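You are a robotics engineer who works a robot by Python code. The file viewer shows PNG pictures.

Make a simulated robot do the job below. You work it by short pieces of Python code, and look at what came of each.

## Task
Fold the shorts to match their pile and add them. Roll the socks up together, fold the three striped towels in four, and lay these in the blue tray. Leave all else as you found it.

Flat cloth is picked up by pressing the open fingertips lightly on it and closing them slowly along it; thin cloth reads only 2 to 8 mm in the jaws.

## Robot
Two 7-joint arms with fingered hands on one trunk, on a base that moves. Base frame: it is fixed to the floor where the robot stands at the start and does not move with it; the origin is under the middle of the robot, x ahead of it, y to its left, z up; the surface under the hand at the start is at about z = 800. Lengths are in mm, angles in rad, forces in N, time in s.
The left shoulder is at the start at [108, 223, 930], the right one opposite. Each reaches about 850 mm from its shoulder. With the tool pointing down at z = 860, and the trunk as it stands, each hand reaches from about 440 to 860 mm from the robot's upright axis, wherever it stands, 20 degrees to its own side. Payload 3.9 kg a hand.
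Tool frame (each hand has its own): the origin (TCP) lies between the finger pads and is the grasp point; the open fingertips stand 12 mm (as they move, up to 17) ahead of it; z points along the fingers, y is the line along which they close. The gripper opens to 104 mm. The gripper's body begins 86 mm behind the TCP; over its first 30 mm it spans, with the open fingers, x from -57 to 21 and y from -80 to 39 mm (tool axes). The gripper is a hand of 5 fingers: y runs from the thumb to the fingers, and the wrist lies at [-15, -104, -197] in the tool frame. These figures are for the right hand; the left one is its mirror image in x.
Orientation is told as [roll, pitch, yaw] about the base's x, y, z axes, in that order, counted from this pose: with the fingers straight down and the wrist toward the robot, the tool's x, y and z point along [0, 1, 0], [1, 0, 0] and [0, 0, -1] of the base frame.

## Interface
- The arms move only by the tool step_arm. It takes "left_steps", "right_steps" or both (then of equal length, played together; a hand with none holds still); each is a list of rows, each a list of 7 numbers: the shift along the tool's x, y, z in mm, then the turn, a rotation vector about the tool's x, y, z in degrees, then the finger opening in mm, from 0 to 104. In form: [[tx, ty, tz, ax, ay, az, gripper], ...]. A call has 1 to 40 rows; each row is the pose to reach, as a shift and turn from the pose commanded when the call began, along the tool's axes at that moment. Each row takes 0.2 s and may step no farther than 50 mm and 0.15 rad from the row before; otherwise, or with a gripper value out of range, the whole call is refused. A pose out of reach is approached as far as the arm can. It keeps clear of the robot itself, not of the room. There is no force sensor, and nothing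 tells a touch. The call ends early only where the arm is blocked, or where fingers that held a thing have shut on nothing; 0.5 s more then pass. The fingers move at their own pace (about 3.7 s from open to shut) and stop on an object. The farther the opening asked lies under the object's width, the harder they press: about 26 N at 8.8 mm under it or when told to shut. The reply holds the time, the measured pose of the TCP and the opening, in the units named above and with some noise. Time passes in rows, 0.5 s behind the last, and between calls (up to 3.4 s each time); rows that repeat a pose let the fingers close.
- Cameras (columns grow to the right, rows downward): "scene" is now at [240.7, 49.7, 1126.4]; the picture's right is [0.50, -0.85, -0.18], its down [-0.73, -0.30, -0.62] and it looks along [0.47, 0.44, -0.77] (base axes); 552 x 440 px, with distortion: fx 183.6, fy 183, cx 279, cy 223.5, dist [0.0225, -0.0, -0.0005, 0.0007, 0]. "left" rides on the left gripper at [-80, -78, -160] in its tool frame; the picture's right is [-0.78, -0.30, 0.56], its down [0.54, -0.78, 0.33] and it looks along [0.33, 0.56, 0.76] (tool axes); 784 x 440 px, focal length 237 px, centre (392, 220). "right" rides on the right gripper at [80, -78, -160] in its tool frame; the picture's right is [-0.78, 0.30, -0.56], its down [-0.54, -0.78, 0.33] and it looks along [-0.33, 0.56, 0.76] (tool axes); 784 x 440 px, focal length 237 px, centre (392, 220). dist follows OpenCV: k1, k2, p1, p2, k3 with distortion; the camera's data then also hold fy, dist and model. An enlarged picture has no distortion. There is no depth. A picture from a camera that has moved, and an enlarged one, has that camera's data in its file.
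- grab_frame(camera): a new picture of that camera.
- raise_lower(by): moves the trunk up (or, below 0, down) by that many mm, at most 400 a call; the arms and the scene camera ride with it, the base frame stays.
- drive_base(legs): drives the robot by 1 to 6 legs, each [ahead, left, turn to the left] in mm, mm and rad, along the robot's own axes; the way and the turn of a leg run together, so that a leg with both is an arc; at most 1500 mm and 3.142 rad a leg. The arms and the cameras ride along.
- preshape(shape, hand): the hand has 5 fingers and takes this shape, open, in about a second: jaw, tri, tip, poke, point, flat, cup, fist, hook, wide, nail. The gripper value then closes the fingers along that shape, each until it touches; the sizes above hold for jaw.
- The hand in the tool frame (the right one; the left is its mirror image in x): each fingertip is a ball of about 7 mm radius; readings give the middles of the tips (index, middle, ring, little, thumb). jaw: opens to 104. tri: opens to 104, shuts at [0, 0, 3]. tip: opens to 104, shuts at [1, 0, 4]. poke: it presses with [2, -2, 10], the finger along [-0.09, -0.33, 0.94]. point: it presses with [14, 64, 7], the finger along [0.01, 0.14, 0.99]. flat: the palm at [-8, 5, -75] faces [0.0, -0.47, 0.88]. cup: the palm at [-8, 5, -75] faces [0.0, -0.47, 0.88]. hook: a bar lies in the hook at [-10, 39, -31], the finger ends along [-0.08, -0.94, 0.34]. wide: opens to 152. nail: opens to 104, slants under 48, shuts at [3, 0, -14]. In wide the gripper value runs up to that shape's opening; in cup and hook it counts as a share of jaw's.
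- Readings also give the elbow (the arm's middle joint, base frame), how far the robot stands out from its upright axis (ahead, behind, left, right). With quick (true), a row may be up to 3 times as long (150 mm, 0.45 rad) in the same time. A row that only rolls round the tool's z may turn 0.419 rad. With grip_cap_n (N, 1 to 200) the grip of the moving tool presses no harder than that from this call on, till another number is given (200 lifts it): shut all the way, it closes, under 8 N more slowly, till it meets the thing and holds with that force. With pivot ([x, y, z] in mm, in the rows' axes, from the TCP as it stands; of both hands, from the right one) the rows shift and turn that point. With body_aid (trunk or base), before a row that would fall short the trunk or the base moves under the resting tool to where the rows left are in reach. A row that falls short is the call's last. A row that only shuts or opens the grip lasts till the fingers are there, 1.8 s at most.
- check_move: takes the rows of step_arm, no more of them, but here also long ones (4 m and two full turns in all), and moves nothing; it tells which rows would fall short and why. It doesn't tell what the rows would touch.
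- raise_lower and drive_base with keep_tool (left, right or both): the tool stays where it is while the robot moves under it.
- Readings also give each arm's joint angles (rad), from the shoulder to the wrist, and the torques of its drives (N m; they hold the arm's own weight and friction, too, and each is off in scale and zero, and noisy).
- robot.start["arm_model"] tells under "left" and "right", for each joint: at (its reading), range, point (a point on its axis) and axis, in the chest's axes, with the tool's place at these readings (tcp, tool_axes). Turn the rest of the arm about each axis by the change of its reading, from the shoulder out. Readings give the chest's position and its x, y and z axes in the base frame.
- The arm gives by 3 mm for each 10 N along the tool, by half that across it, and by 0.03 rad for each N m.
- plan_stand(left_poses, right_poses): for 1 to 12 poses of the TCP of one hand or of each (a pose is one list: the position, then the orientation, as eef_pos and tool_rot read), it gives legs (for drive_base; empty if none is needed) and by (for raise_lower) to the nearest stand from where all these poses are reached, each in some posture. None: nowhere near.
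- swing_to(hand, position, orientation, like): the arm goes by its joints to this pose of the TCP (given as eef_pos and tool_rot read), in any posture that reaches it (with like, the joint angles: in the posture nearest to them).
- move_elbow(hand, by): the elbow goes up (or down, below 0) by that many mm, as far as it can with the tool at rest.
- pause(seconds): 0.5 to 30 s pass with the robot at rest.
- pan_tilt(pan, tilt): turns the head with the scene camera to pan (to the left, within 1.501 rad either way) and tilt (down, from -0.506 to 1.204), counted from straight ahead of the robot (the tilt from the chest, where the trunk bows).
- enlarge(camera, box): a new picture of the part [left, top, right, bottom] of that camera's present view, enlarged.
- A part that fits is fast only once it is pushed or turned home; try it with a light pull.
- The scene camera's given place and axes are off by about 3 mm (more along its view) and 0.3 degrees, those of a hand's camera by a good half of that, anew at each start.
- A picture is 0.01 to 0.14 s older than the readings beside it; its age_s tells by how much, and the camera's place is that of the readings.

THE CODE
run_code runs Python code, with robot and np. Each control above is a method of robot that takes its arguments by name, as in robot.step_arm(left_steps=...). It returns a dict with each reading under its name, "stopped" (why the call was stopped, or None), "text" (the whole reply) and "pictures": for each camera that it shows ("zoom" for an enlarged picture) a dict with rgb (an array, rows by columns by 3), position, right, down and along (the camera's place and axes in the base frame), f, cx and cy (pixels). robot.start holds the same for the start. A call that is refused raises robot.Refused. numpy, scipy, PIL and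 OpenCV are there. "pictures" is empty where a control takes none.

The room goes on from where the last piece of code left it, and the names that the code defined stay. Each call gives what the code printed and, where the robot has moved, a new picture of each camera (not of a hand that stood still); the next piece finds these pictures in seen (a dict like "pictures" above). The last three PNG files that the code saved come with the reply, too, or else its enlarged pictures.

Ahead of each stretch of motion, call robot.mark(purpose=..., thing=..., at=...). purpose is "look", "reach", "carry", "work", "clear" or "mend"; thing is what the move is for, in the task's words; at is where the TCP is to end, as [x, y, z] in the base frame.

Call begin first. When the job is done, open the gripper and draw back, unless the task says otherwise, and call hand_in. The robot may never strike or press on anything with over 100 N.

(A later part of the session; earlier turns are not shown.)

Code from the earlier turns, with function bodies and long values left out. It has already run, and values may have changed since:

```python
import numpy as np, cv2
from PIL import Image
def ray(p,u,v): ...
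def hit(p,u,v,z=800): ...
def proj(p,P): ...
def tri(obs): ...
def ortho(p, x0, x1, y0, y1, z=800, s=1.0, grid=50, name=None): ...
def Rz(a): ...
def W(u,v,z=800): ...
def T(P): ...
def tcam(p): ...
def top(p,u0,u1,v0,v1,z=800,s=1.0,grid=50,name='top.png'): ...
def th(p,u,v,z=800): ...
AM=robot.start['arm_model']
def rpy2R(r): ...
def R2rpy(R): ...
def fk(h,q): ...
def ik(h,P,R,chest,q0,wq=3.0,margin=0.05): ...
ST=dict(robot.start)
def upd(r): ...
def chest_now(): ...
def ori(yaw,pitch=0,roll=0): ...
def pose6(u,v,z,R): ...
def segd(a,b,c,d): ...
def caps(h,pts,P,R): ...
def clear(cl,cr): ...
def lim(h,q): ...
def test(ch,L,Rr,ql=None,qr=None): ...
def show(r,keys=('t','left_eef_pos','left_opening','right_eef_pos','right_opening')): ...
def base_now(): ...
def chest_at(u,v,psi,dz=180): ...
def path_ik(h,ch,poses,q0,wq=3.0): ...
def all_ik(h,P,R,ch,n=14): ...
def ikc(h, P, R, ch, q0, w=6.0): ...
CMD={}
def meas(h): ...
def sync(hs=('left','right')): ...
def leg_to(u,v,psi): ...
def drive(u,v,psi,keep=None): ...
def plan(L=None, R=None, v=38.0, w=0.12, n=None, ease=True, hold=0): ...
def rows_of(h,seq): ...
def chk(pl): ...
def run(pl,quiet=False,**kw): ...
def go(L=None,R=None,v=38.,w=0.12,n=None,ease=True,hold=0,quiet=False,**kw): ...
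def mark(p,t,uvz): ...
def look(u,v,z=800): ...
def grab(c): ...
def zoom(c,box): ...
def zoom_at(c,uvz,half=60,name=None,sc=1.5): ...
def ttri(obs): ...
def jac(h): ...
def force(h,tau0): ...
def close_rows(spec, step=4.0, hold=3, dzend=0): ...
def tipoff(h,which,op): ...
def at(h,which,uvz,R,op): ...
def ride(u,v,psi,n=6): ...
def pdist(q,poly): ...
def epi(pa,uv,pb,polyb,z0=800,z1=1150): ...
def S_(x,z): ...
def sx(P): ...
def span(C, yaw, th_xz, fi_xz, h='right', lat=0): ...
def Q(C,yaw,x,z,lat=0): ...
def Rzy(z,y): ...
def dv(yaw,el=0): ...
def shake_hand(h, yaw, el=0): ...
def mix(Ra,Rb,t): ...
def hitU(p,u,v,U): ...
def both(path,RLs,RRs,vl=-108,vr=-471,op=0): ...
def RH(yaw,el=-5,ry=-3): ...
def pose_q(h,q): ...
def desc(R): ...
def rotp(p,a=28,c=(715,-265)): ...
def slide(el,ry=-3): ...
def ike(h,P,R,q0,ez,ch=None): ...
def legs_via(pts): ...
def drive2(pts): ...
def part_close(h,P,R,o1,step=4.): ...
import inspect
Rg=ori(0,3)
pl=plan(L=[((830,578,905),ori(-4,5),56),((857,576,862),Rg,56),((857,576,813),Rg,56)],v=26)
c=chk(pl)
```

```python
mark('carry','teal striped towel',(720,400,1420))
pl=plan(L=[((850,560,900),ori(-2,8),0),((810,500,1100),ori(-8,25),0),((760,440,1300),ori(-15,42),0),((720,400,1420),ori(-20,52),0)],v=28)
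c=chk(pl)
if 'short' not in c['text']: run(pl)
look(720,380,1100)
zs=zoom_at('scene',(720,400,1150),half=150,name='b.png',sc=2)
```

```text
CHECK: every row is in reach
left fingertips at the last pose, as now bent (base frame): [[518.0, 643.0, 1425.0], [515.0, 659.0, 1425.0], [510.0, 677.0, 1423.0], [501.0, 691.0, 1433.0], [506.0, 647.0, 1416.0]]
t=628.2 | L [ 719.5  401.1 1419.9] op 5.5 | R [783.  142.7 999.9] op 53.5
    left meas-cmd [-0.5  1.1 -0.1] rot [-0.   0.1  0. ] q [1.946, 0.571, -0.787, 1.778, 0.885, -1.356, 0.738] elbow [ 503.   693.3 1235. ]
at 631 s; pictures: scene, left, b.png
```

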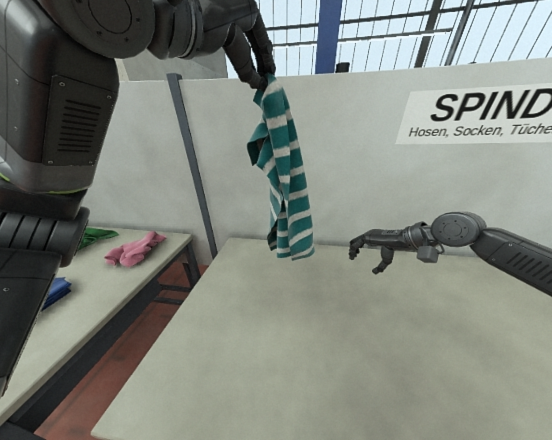

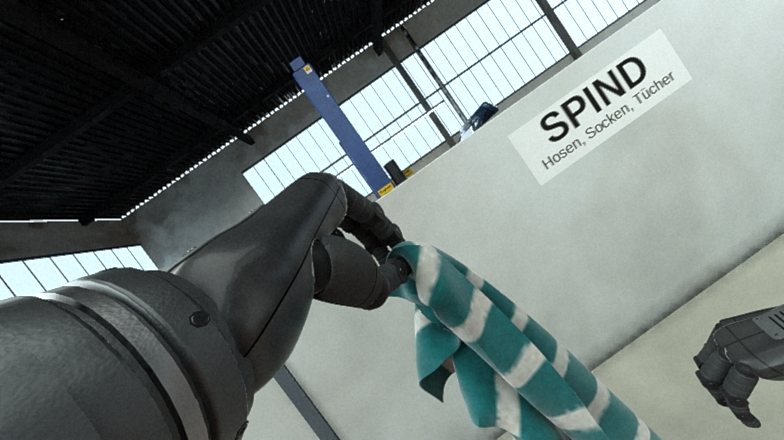

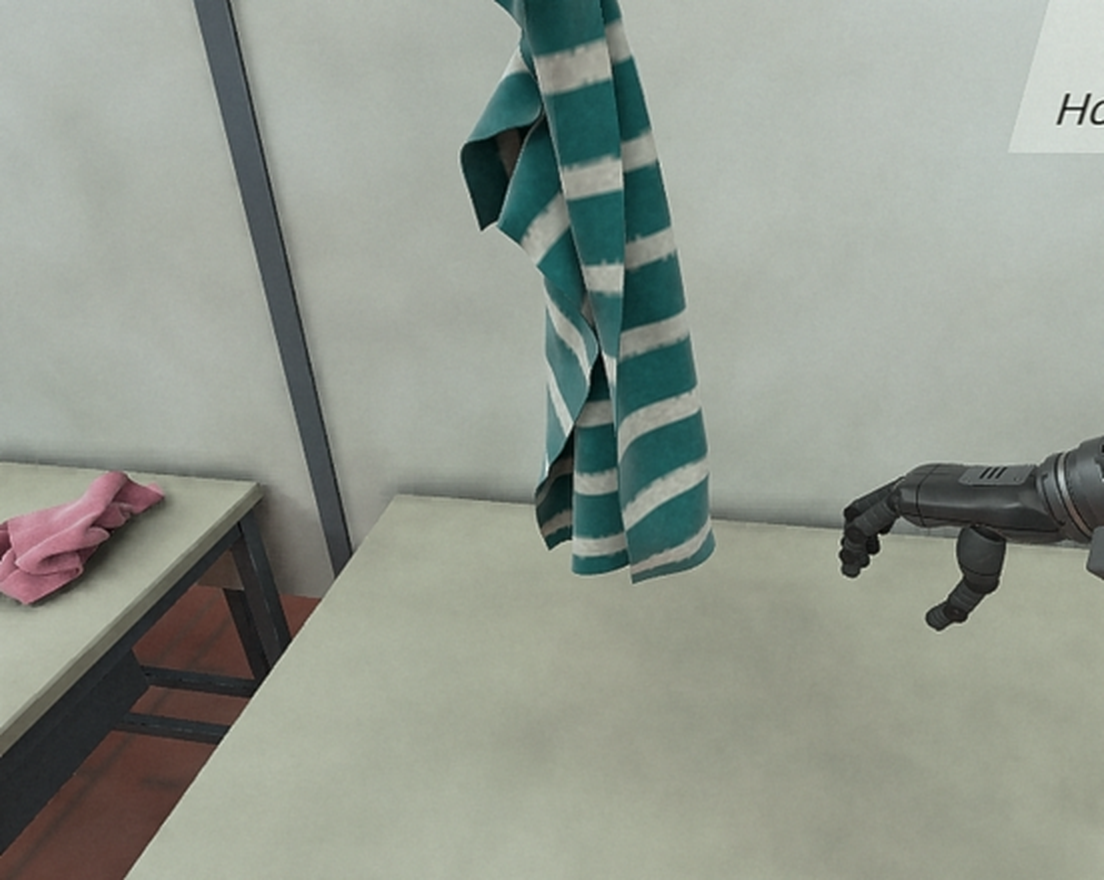

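```python
zs=zoom_at('scene',(720,385,1030),half=50,name='b.png',sc=2)
pr=grab('right'); Image.fromarray(pr['rgb']).resize((1568,880),Image.LANCZOS).save('a.png')
zs_top=zoom_at('scene',(720,400,1330),half=65,name='c.png',sc=2)
```

```text
at 631 s; pictures: b.png, a.png, c.png
```

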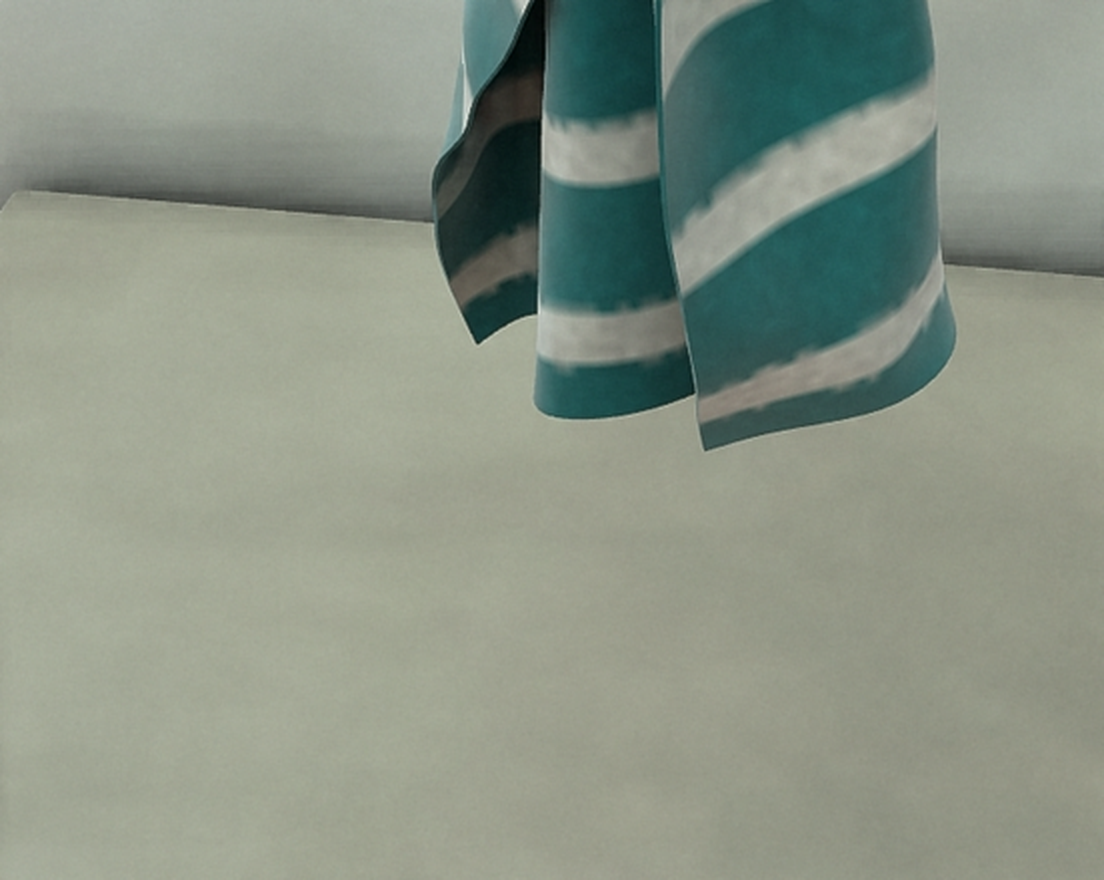

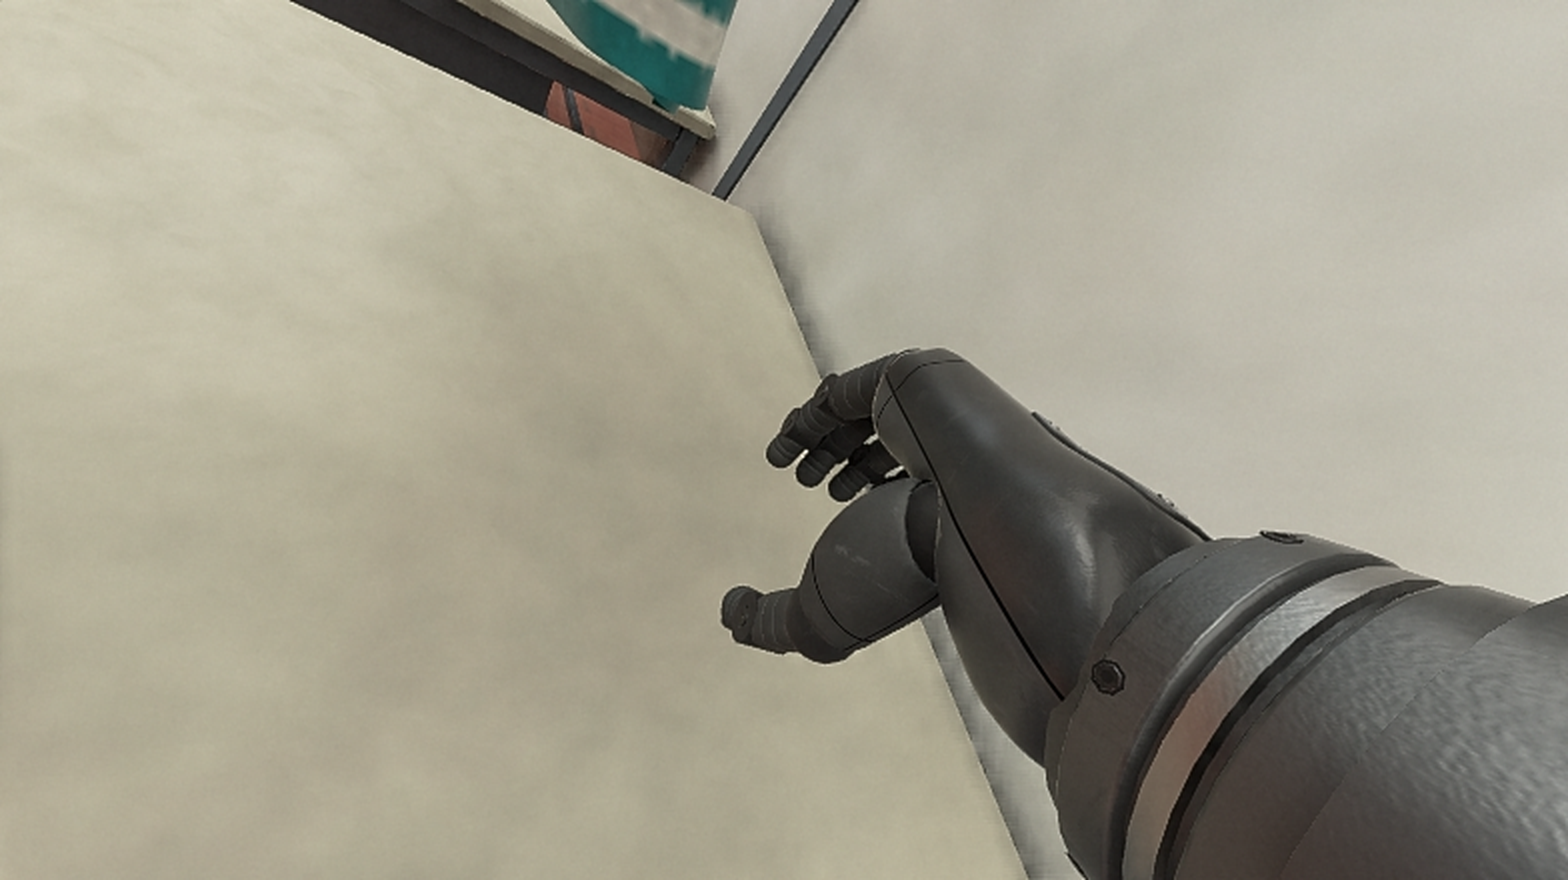

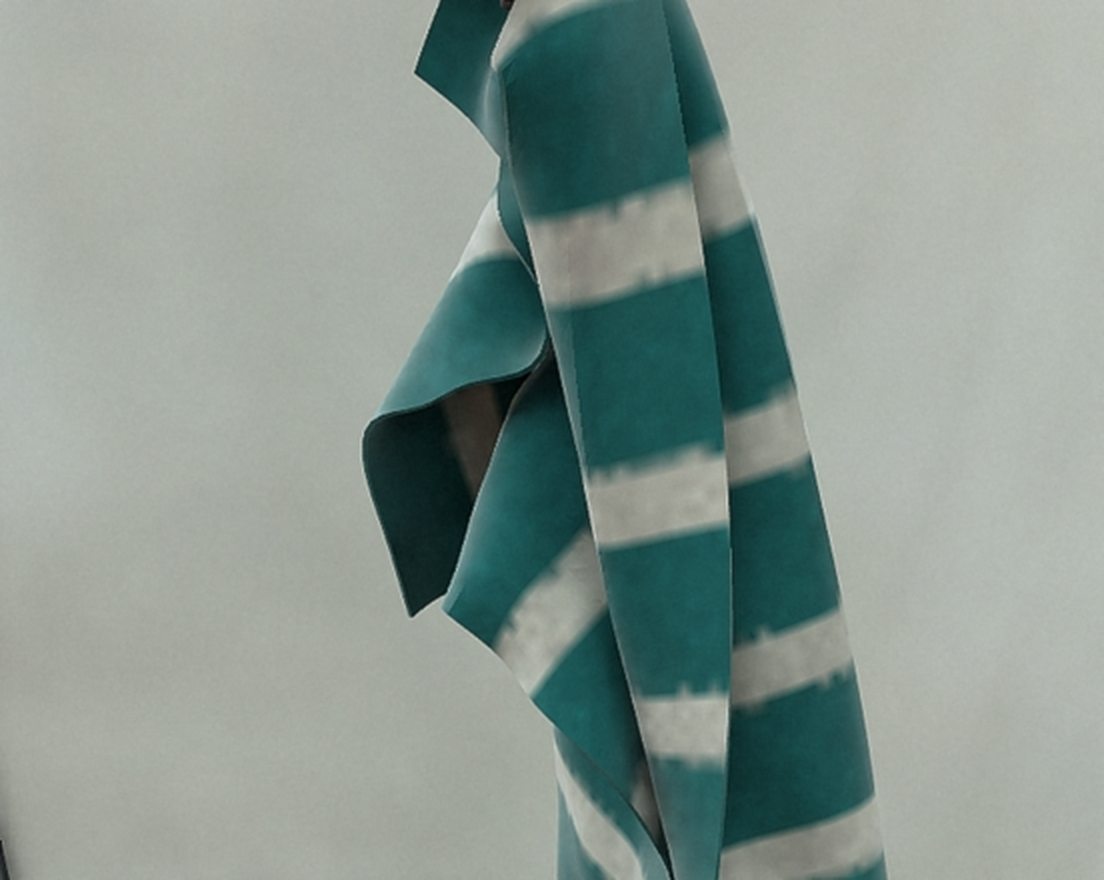

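```python
ch=chest_now(); ql=np.array(ST['left_joint angles']); qr=np.array(ST['right_joint angles'])
rgl=np.array(AM['left']['range']); print(rgl.T)
def marg(h,q):
    rg=np.array(AM[h]['range']); m=np.minimum(q-rg[:,0],rg[:,1]-q); return round(float(m.min()),2),int(m.argmin())+1
for P in [(680,380,1380),(680,500,1380),(620,400,1380)]:
  for yaw in (30,60,90):
    for pit in (10,30,50):
        q,e,_=ikc('left',W(*P),ori(yaw,pit),ch,ql); print(P,yaw,pit,round(e,1),marg('left',q),np.round(q,2))
print()
for P in [(640,380,1000),(640,250,1000),(700,300,1000)]:
  for yaw in (-10,10,30,50):
    q,e,_=ikc('right',W(*P),RH(yaw,-5),ch,qr); print(P,yaw,round(e,1),marg('right',q),np.round(q,2))
```

```text
[[-1.2 -0.4 -2.6  0.  -2.9 -2.  -3. ]
 [ 3.   2.6  2.6  2.5  2.9  2.   3. ]]
(680, 380, 1380) 30 10 0.1 (0.14, 6) [ 2.7  0.1 -1.8  1.1  1.6 -1.9  1.2]
(680, 380, 1380) 30 30 0.1 (0.18, 6) [ 2.7  0.2 -1.7  1.4  1.4 -1.8  1.4]
(680, 380, 1380) 30 50 0.1 (0.14, 6) [ 2.7  0.2 -1.8  1.7  1.1 -1.9  1.6]
(680, 380, 1380) 60 10 0.9 (0.03, 6) [ 2.8 -0.2 -2.4  0.7  2.  -2.   1.4]
(680, 380, 1380) 60 30 0.3 (0.03, 6) [ 2.8 -0.2 -2.2  1.   1.7 -2.   1.5]
(680, 380, 1380) 60 50 0.3 (0.03, 6) [ 2.8 -0.2 -2.2  1.2  1.4 -2.   1.6]
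(680, 380, 1380) 90 10 77.5 (0.03, 3) [ 2.8 -0.2 -2.5  0.9  2.2 -2.   1.8]
(680, 380, 1380) 90 30 84.6 (0.03, 3) [ 2.8 -0.3 -2.5  1.   2.  -2.   1.8]
(680, 380, 1380) 90 50 88.3 (0.03, 3) [ 2.8 -0.4 -2.5  1.1  1.7 -2.   1.7]
(680, 500, 1380) 30 10 0.1 (0.15, 6) [ 2.7  0.5 -1.7  1.3  1.6 -1.9  1.1]
(680, 500, 1380) 30 30 0.1 (0.17, 6) [ 2.6  0.5 -1.7  1.6  1.2 -1.8  1.3]
(680, 500, 1380) 30 50 0.2 (0.14, 6) [ 2.6  0.6 -1.7  1.9  0.9 -1.9  1.4]
(680, 500, 1380) 60 10 0.2 (0.03, 6) [ 2.8  0.2 -2.1  1.   1.7 -2.   1.4]
(680, 500, 1380) 60 30 0.2 (0.03, 6) [ 2.8  0.2 -2.1  1.3  1.5 -2.   1.6]
(680, 500, 1380) 60 50 0.2 (0.03, 6) [ 2.8  0.1 -2.2  1.6  1.3 -2.   1.7]
(680, 500, 1380) 90 10 49.4 (0.03, 3) [ 2.8 -0.  -2.5  1.   2.  -2.   1.7]
(680, 500, 1380) 90 30 51.5 (0.03, 3) [ 2.8 -0.1 -2.5  1.1  1.8 -2.   1.7]
(680, 500, 1380) 90 50 60.1 (0.03, 3) [ 2.8 -0.1 -2.5  1.2  1.6 -2.   1.7]
(620, 400, 1380) 30 10 0.2 (0.09, 6) [ 2.8  0.3 -1.7  1.3  1.7 -1.9  1.4]
(620, 400, 1380) 30 30 0.2 (0.11, 6) [ 2.8  0.3 -1.7  1.6  1.5 -1.9  1.5]
(620, 400, 1380) 30 50 0.2 (0.08, 6) [ 2.8  0.3 -1.7  1.9  1.2 -1.9  1.7]
(620, 400, 1380) 60 10 0.4 (0.03, 6) [ 2.9 -0.1 -2.3  1.   2.1 -2.   1.5]
(620, 400, 1380) 60 30 7.8 (0.03, 1) [ 2.9 -0.1 -2.2  1.2  1.8 -2.   1.6]
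(620, 400, 1380) 60 50 18.6 (0.03, 1) [ 2.9 -0.1 -2.2  1.4  1.6 -2.   1.7]
(620, 400, 1380) 90 10 67.0 (0.03, 1) [ 2.9 -0.2 -2.5  1.1  2.3 -2.   1.9]
(620, 400, 1380) 90 30 75.9 (0.03, 1) [ 2.9 -0.3 -2.5  1.1  2.1 -2.   1.8]
(620, 400, 1380) 90 50 81.2 (0.03, 1) [ 2.9 -0.3 -2.5  1.2  1.8 -2.   1.7]

(640, 380, 1000) -10 39.1 (0.03, 2) [ 0.5 -0.4 -1.1  1.6  1.7  2.  -0.5]
(640, 380, 1000) 10 0.3 (0.05, 2) [ 0.3 -0.3 -1.1  1.8  1.7  1.7 -0.6]
(640, 380, 1000) 30 0.1 (0.25, 2) [ 0.3 -0.1 -1.1  2.   2.   1.4 -0.7]
(640, 380, 1000) 50 0.2 (0.3, 4) [ 0.4  0.1 -1.   2.2  2.4  1.2 -0.8]
(640, 250, 1000) -10 0.2 (0.11, 2) [ 0.3 -0.3 -0.9  1.9  1.5  1.8 -0.7]
(640, 250, 1000) 10 0.1 (0.29, 2) [ 0.2 -0.1 -0.9  2.2  1.8  1.5 -0.8]
(640, 250, 1000) 30 0.2 (0.14, 4) [ 0.1  0.1 -0.8  2.4  2.2  1.3 -0.9]
(640, 250, 1000) 50 0.4 (0.05, 4) [ 0.5  0.6 -0.9  2.5  2.6  1.2 -0.6]
(700, 300, 1000) -10 0.3 (0.04, 2) [ 0.5 -0.4 -0.9  1.6  1.7  1.9 -0.5]
(700, 300, 1000) 10 0.2 (0.22, 2) [ 0.4 -0.2 -0.9  1.9  1.9  1.6 -0.7]
(700, 300, 1000) 30 0.1 (0.39, 4) [ 0.3  0.  -0.8  2.1  2.2  1.3 -0.8]
(700, 300, 1000) 50 0.2 (0.17, 5) [ 0.5  0.4 -0.9  2.2  2.7  1.1 -0.7]
at 631 s; pictures: none, as the robot has not moved
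```

```python
for U in (660,680,700,720): print(U,hitU(zs,705/2,450/2,U))
print('D',ttri([(zs,478/2,343/2),(pr,668/2,111/2)]))
print('bend',ttri([(zs,955/2,335/2),(pr,672/2,104/2)]))
print(T(zs['position']),T(pr['position']))
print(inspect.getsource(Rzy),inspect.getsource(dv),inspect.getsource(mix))
```

```text
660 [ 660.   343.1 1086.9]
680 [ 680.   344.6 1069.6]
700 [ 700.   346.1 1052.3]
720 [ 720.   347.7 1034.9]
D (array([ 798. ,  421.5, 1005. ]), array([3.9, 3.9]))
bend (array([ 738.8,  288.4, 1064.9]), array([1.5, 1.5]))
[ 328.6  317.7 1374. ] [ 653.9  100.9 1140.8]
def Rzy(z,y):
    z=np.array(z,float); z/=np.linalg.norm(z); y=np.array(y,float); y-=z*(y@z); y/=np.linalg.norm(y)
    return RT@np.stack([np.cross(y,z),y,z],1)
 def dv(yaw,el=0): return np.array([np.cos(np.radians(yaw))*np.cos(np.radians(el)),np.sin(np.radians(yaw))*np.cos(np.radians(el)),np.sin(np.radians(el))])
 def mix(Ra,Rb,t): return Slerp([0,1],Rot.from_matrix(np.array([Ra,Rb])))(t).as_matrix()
at 631 s; pictures: none, as the robot has not moved
```

```python
print(ST['right_joint angles'])
L=[((715,395,1415),ori(-5,50),0),((708,382,1408),ori(14,47),0),((700,370,1400),ori(32,44),0)]
for nm,Rw in [('a',[((730,150,1030),mix(CMD['right'][1],RH(60,-20),.5),50),((670,190,1055),RH(50,-20),42),((635,268,1066),RH(24,-5),36)]),
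              ('b',[((740,150,1030),RH(90,-35),50),((680,200,1055),RH(55,-15),42),((635,268,1066),RH(24,-5),36)])]:
    pl=plan(L=L,R=Rw,v=30,w=0.11); print(nm,len(pl['left'])); c=chk(pl)
```

```text
[1.593, 0.874, -1.391, 1.566, 1.789, -0.888, -0.332]
a 27
CHECK: right hand would fall short: row 21, 22, 23, 24, 25, 26, 27 (row 21: joint 4 at its end (1 is at the shoulder); short by 5.0 mm and 0.052 rad; another posture of the arm reaches the last pose; with body_aid the robot looks for a place from which the rows are in reach)
left fingertips at the last pose, as now bent (base frame): [[512.0, 618.0, 1404.0], [497.0, 626.0, 1403.0], [481.0, 632.0, 1402.0], [465.0, 634.0, 1413.0], [501.0, 611.0, 1396.0]]
right fingertips at the last pose, as now bent (base frame): [[509.0, 473.0, 1070.0], [508.0, 473.0, 1053.0], [504.0, 470.0, 1036.0], [496.0, 458.0, 1023.0], [458.0, 520.0, 1066.0]]
b 28
CHECK: right hand would fall short: row 23, 24, 25 (row 23: joint 4 at its end (1 is at the shoulder); short by 5.0 mm and 0.035 rad; another posture of the arm reaches the last pose; with body_aid the robot looks for a place from which the rows are in reach)
left fingertips at the last pose, as now bent (base frame): [[512.0, 618.0, 1404.0], [497.0, 626.0, 1403.0], [481.0, 632.0, 1402.0], [465.0, 634.0, 1413.0], [501.0, 611.0, 1396.0]]
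right fingertips at the last pose, as now bent (base frame): [[509.0, 473.0, 1070.0], [508.0, 473.0, 1053.0], [504.0, 470.0, 1036.0], [496.0, 458.0, 1023.0], [458.0, 520.0, 1066.0]]
at 631 s; pictures: scene
```

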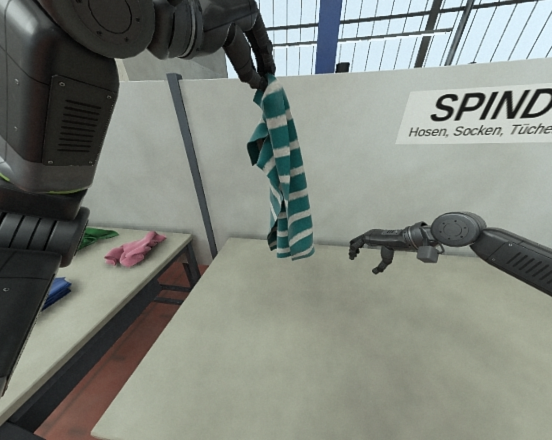

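```python
L=[((735,392,1400),ori(-5,50),0),((755,380,1375),ori(14,47),0),((770,370,1350),ori(32,44),0)]
Rw=[((760,150,1000),RH(90,-35),50),((725,200,1010),RH(55,-15),42),((700,266,1016),RH(24,-5),36)]
pl=plan(L=L,R=Rw,v=30,w=0.11); c=chk(pl)
if 'short' not in c['text']:
    mark('reach','teal striped towel',(700,266,1016)); run(pl)
    zs=zoom_at('scene',(780,330,1040),half=55,name='b.png',sc=2)
    pr=grab('right'); Image.fromarray(pr['rgb']).resize((1568,880),Image.LANCZOS).save('a.png')
```

```text
CHECK: every row is in reach
left fingertips at the last pose, as now bent (base frame): [[576.0, 645.0, 1354.0], [561.0, 653.0, 1353.0], [546.0, 659.0, 1352.0], [529.0, 661.0, 1363.0], [565.0, 638.0, 1346.0]]
right fingertips at the last pose, as now bent (base frame): [[570.0, 497.0, 1020.0], [569.0, 496.0, 1003.0], [565.0, 494.0, 986.0], [557.0, 482.0, 973.0], [519.0, 543.0, 1016.0]]
t=637.1 | L [ 769.4  371.3 1349.3] op 5.5 | R [ 699.6  266.3 1015.2] op 37.2
    left meas-cmd [-0.6  1.3 -0.7] rot [0.2 0.  0.1] q [2.192, 0.119, -1.368, 1.377, 0.539, -1.986, 1.271] elbow [ 515.3  547.1 1311. ]
    right meas-cmd [-0.4  0.3 -0.8] rot [-0.1  0.1  0.1] q [0.677, 0.237, -1.084, 2.175, -0.766, -1.723, 2.576] elbow [431.1  21.6 876. ]
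at 638 s; pictures: scene, right, left, b.png, a.png
```

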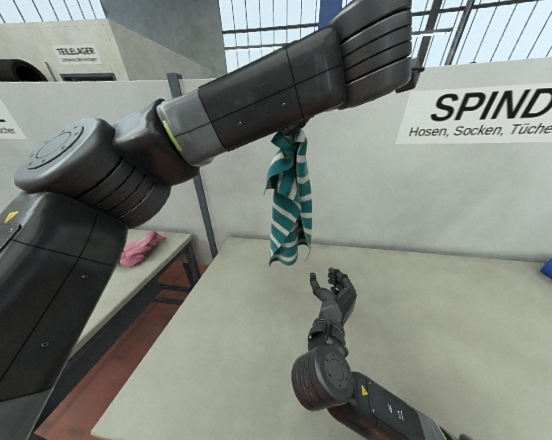

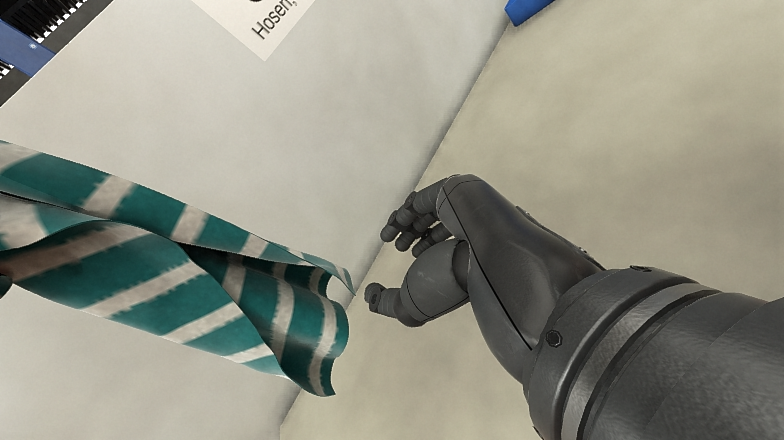

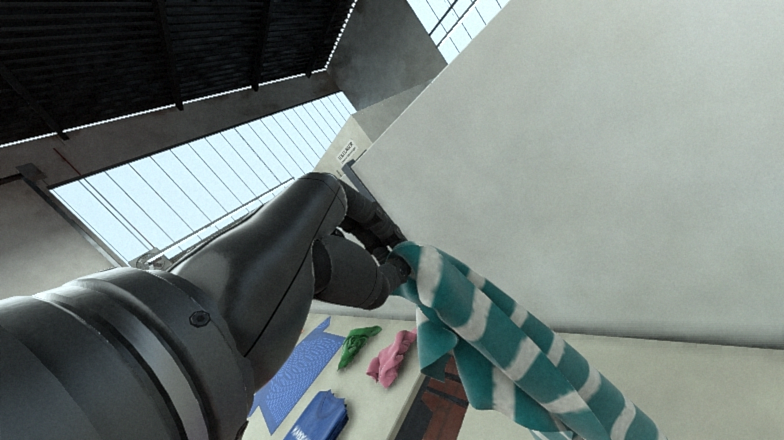

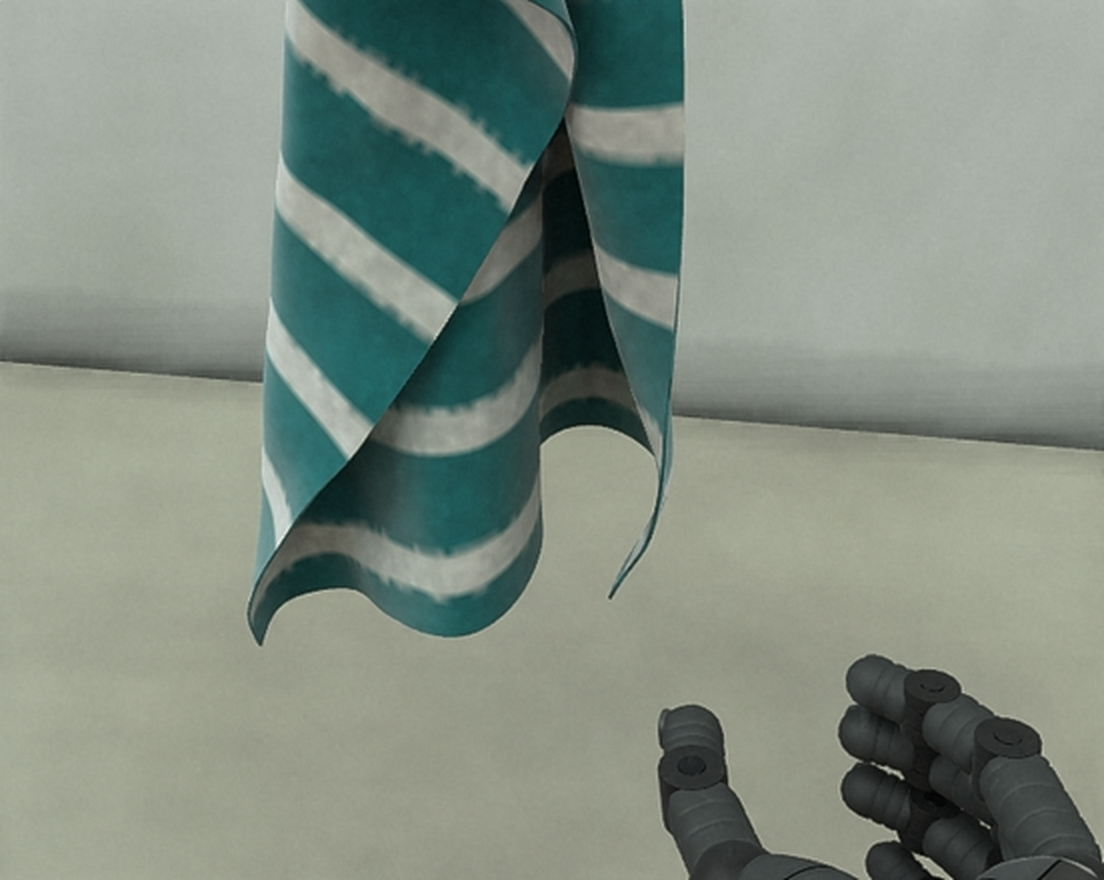

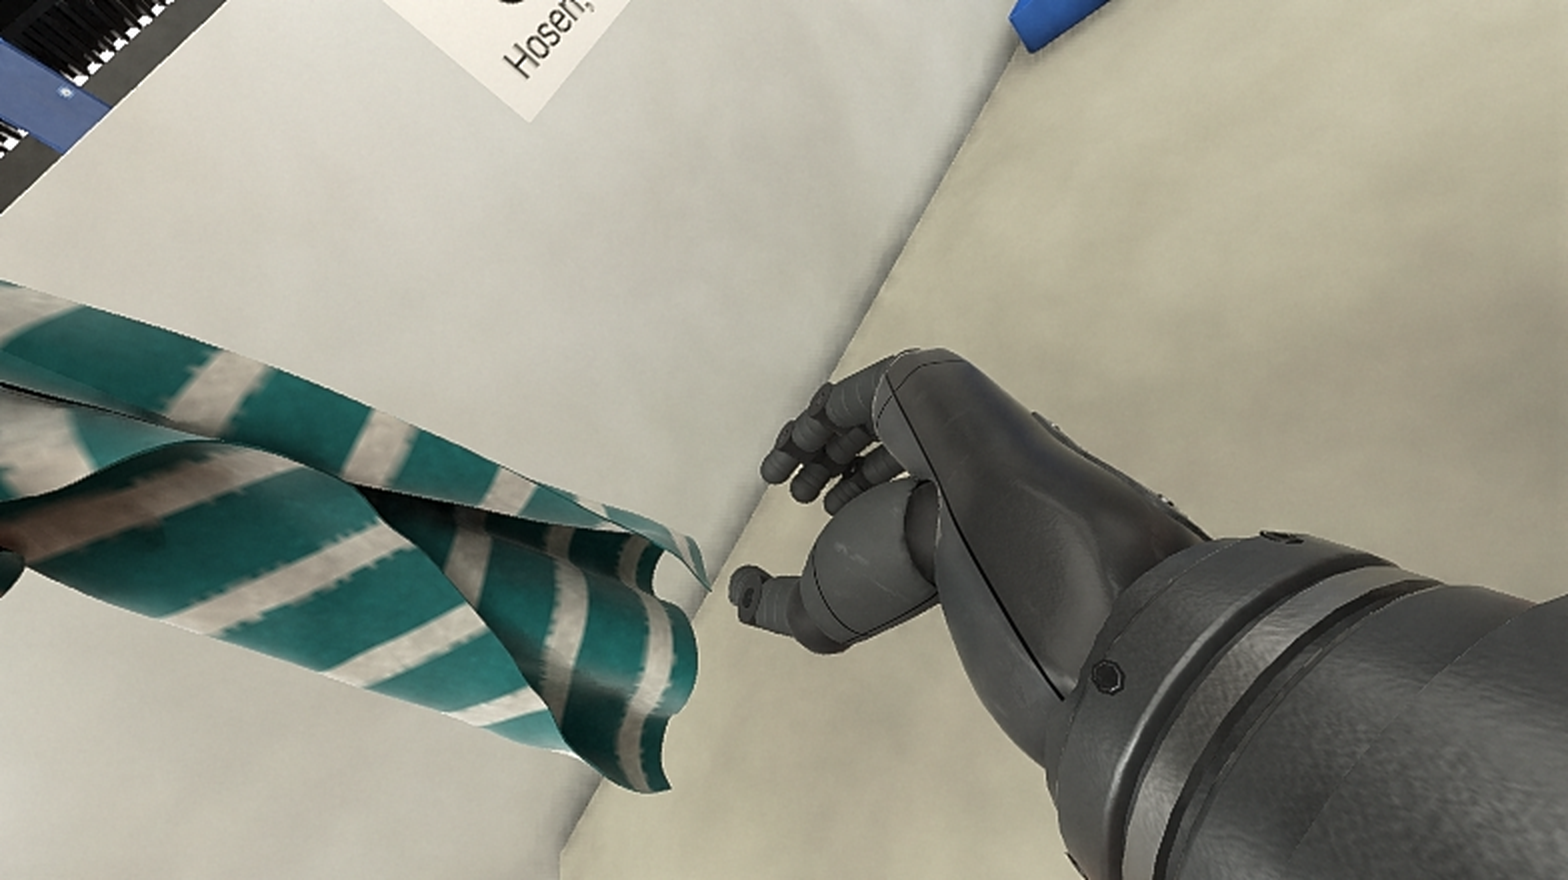

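```python
zr=zoom('right',[270,230,390,330]) ; print(zr['rgb'].shape); Image.fromarray(zr['rgb']).resize((zr['rgb'].shape[1]*2,zr['rgb'].shape[0]*2),Image.LANCZOS).save('a.png')
zs2=zoom_at('scene',(790,312,1020),half=22,name='b.png',sc=2)
print('C',ttri([(zs,611/2,598/2),(pr,712/2,591/2)]))
print('D',ttri([(zs,261/2,645/2),(pr,670/2,789/2)]))
print('pleat',ttri([(zs,500/2,622/2),(pr,697/2,640/2)]))
print('back',ttri([(zs,590/2,425/2),(pr,654/2,572/2)]))
print(T(pr['position']))
```

```text
(440, 784, 3)
C (array([776.5, 311.6, 986.9]), array([0.3, 0.3]))
D (array([799.6, 428.9, 932.4]), array([1.3, 1.3]))
pleat (array([776.3, 342.2, 976.9]), array([4.8, 4.8]))
back (array([850.3, 325.4, 996.5]), array([3.5, 3.5]))
[ 531.1  271.2 1114.4]
at 638 s; pictures: a.png, b.png
```

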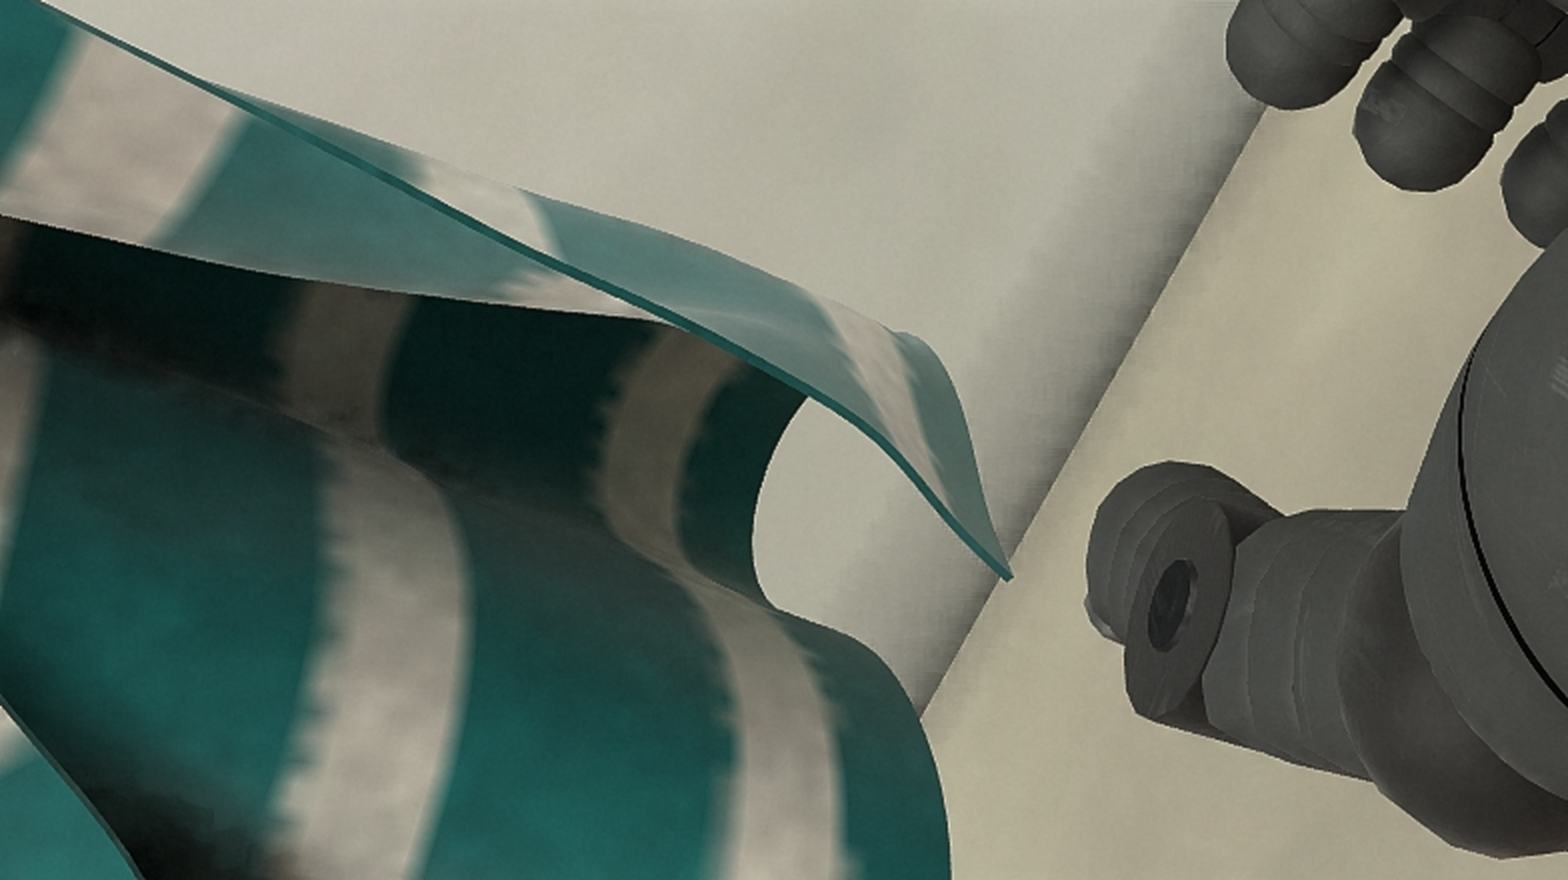

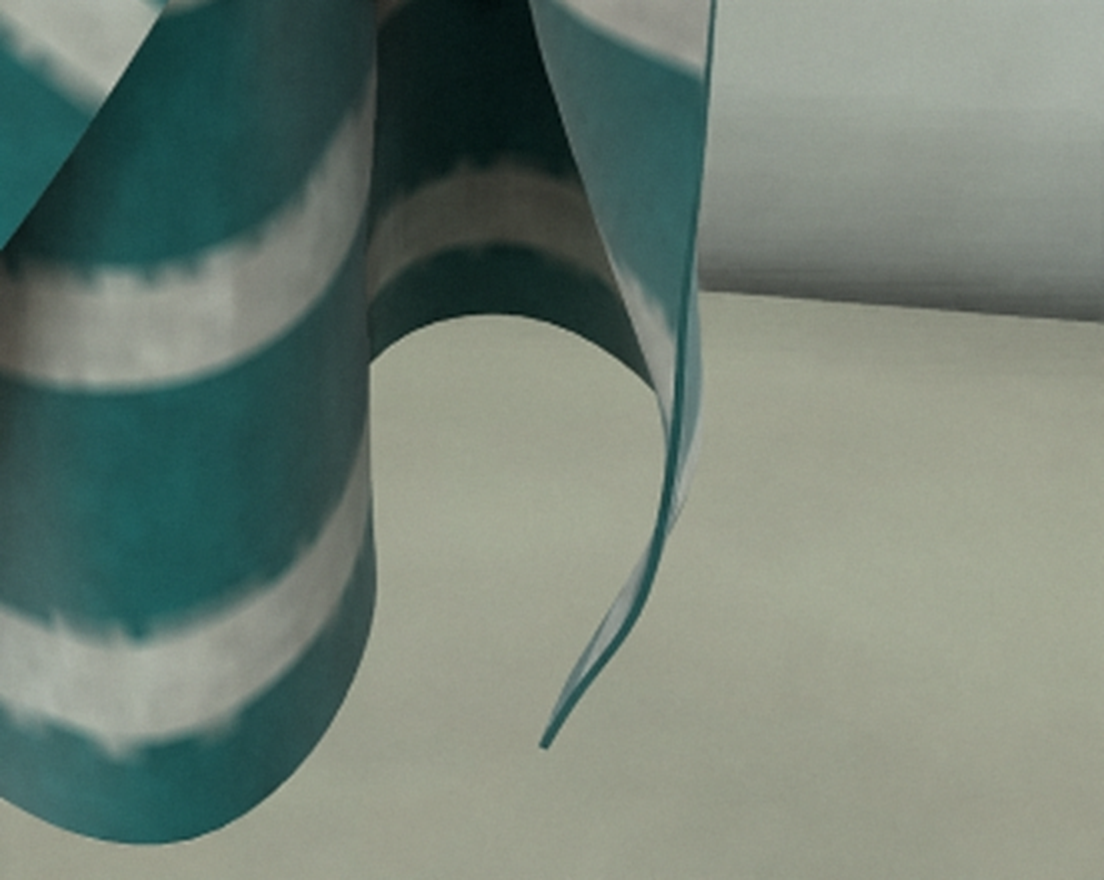

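```python
print(ttri([(zs2,544/2,748/2),(zr,1010/2,577/2)]))
print(ttri([(zs2,703/2,75/2),(zr,247/2,108/2)]))
print(ttri([(zs2,676/2,440/2),(zr,650/2,307/2)]))
Rh=RH(18,-5)
pl=plan(R=[((742,292,1010),RH(20,-5),32),((765,299,1008),Rh,31),((787,301,1007),Rh,30)],v=16); c=chk(pl)
if 'short' not in c['text']:
    mark('reach','teal striped towel',(787,301,1007)); run(pl)
    zs=zoom_at('scene',(785,305,1010),half=25,name='b.png',sc=2)
    zr=zoom('right',[320,190,460,330]); Image.fromarray(zr['rgb']).resize((zr['rgb'].shape[1]*3//2,zr['rgb'].shape[0]*3//2),Image.LANCZOS).save('a.png')
```

```text
(array([773.6, 311.6, 988.6]), array([0.6, 0.6]))
(array([ 763.7,  300.5, 1094.5]), array([0., 0.]))
(array([ 755.3,  299.7, 1051. ]), array([0.5, 0.5]))
CHECK: every row is in reach
right fingertips at the last pose, as now bent (base frame): [[629.0, 567.0, 1011.0], [627.0, 566.0, 994.0], [624.0, 563.0, 978.0], [614.0, 553.0, 964.0], [594.0, 605.0, 1008.0]]
t=639.6 | L [ 769.6  372.  1349.3] op 5.5 | R [ 787.3  301.4 1006.7] op 30.4
    right meas-cmd [ 0.3  0.4 -0.3] rot [ 0.1 -0.1  0.1] q [0.798, 0.059, -1.035, 1.756, -0.768, -1.627, 2.688] elbow [464.9  79.  898. ]
at 640 s; pictures: scene, right, b.png, a.png
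```

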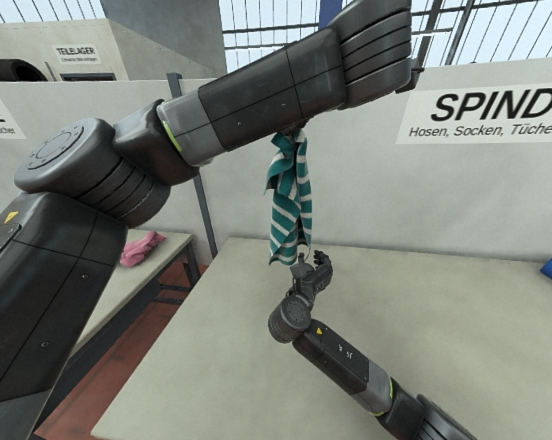

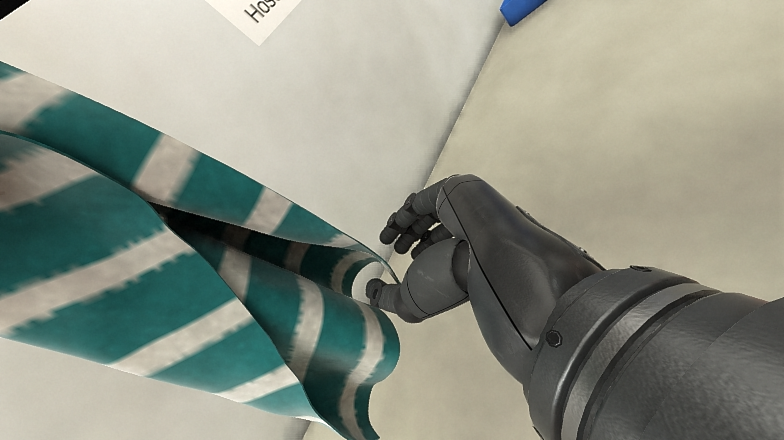

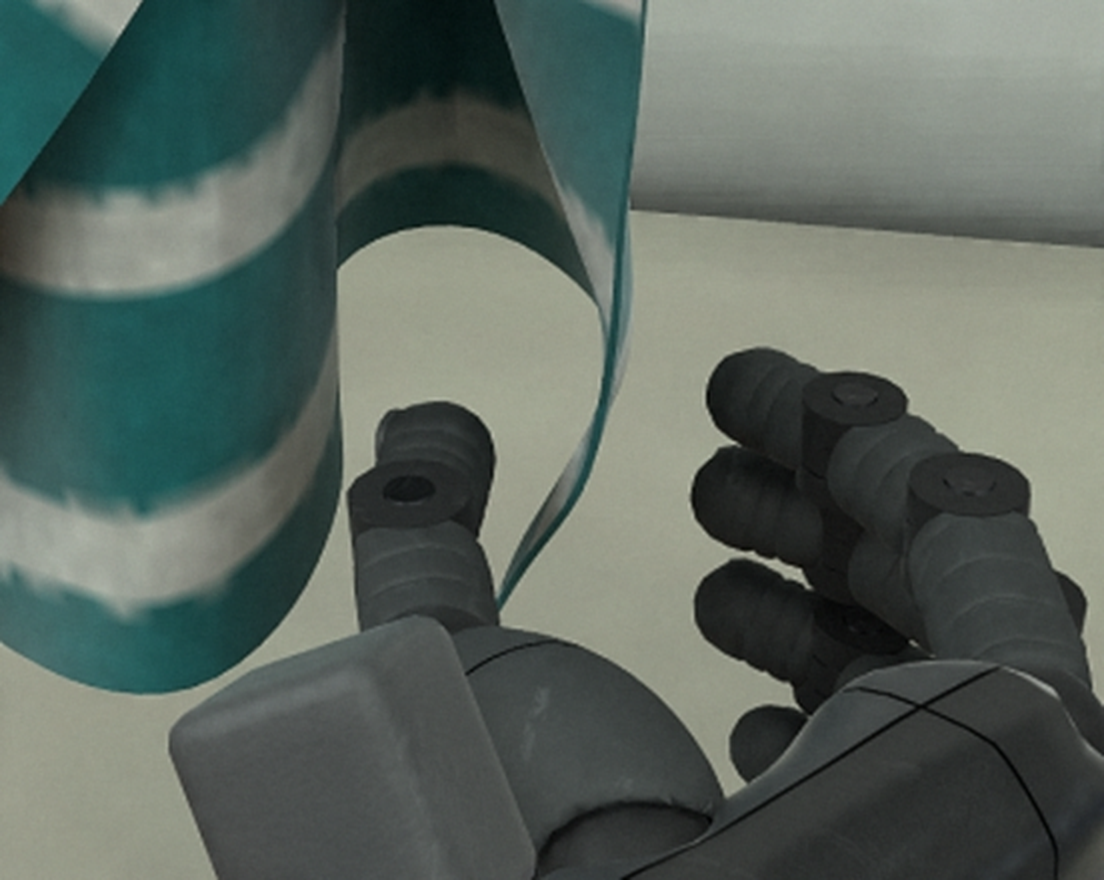

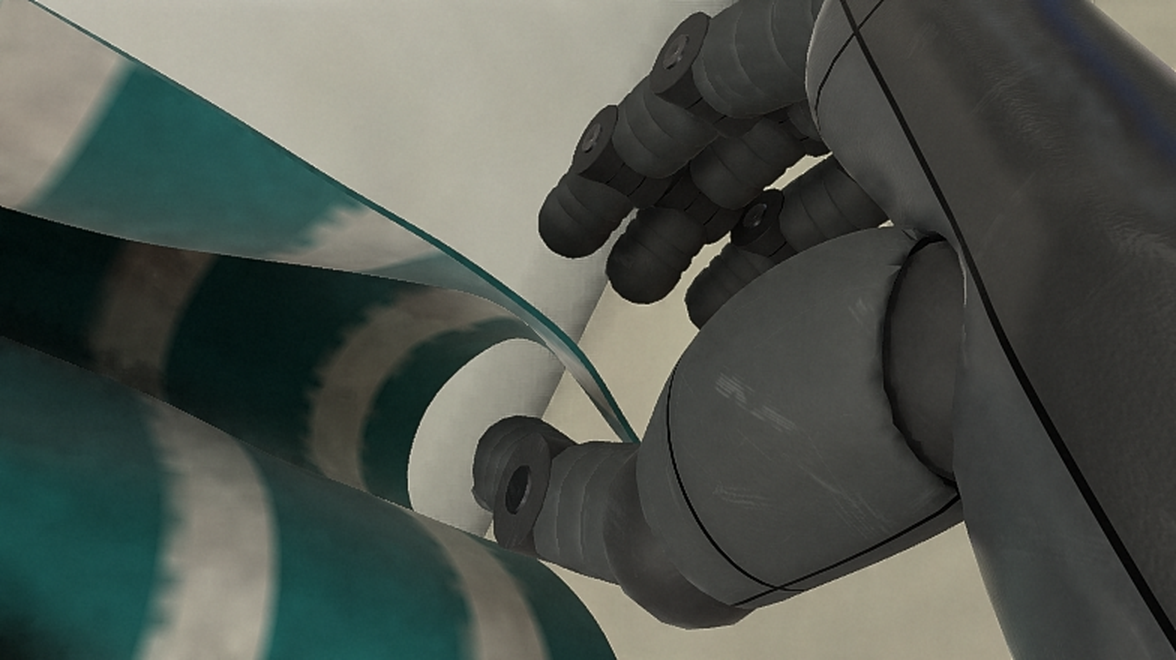

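```python
mark('work','teal striped towel',(785,301,1010))
r=run(close_rows({'right':((786,301,1009),(785,301,1010),Rh)},step=6,hold=3))
zs=zoom_at('scene',(785,305,1010),half=25,name='b.png',sc=2)
zl=zoom('left',[330,200,490,360]); Image.fromarray(zl['rgb']).resize((zl['rgb'].shape[1]*3//2,zl['rgb'].shape[0]*3//2),Image.LANCZOS).save('a.png')
```

```text
t=643.1 | L [ 769.5  372.  1349.4] op 5.5 | R [ 785.1  301.8 1009.7] op 6.1
    right meas-cmd [ 0.1  0.8 -0.3] rot [ 0.1 -0.1  0.1] q [0.798, 0.058, -1.033, 1.765, -0.768, -1.634, 2.677] elbow [465.3  79.9 898. ]
at 643 s; pictures: scene, right, b.png, a.png
```

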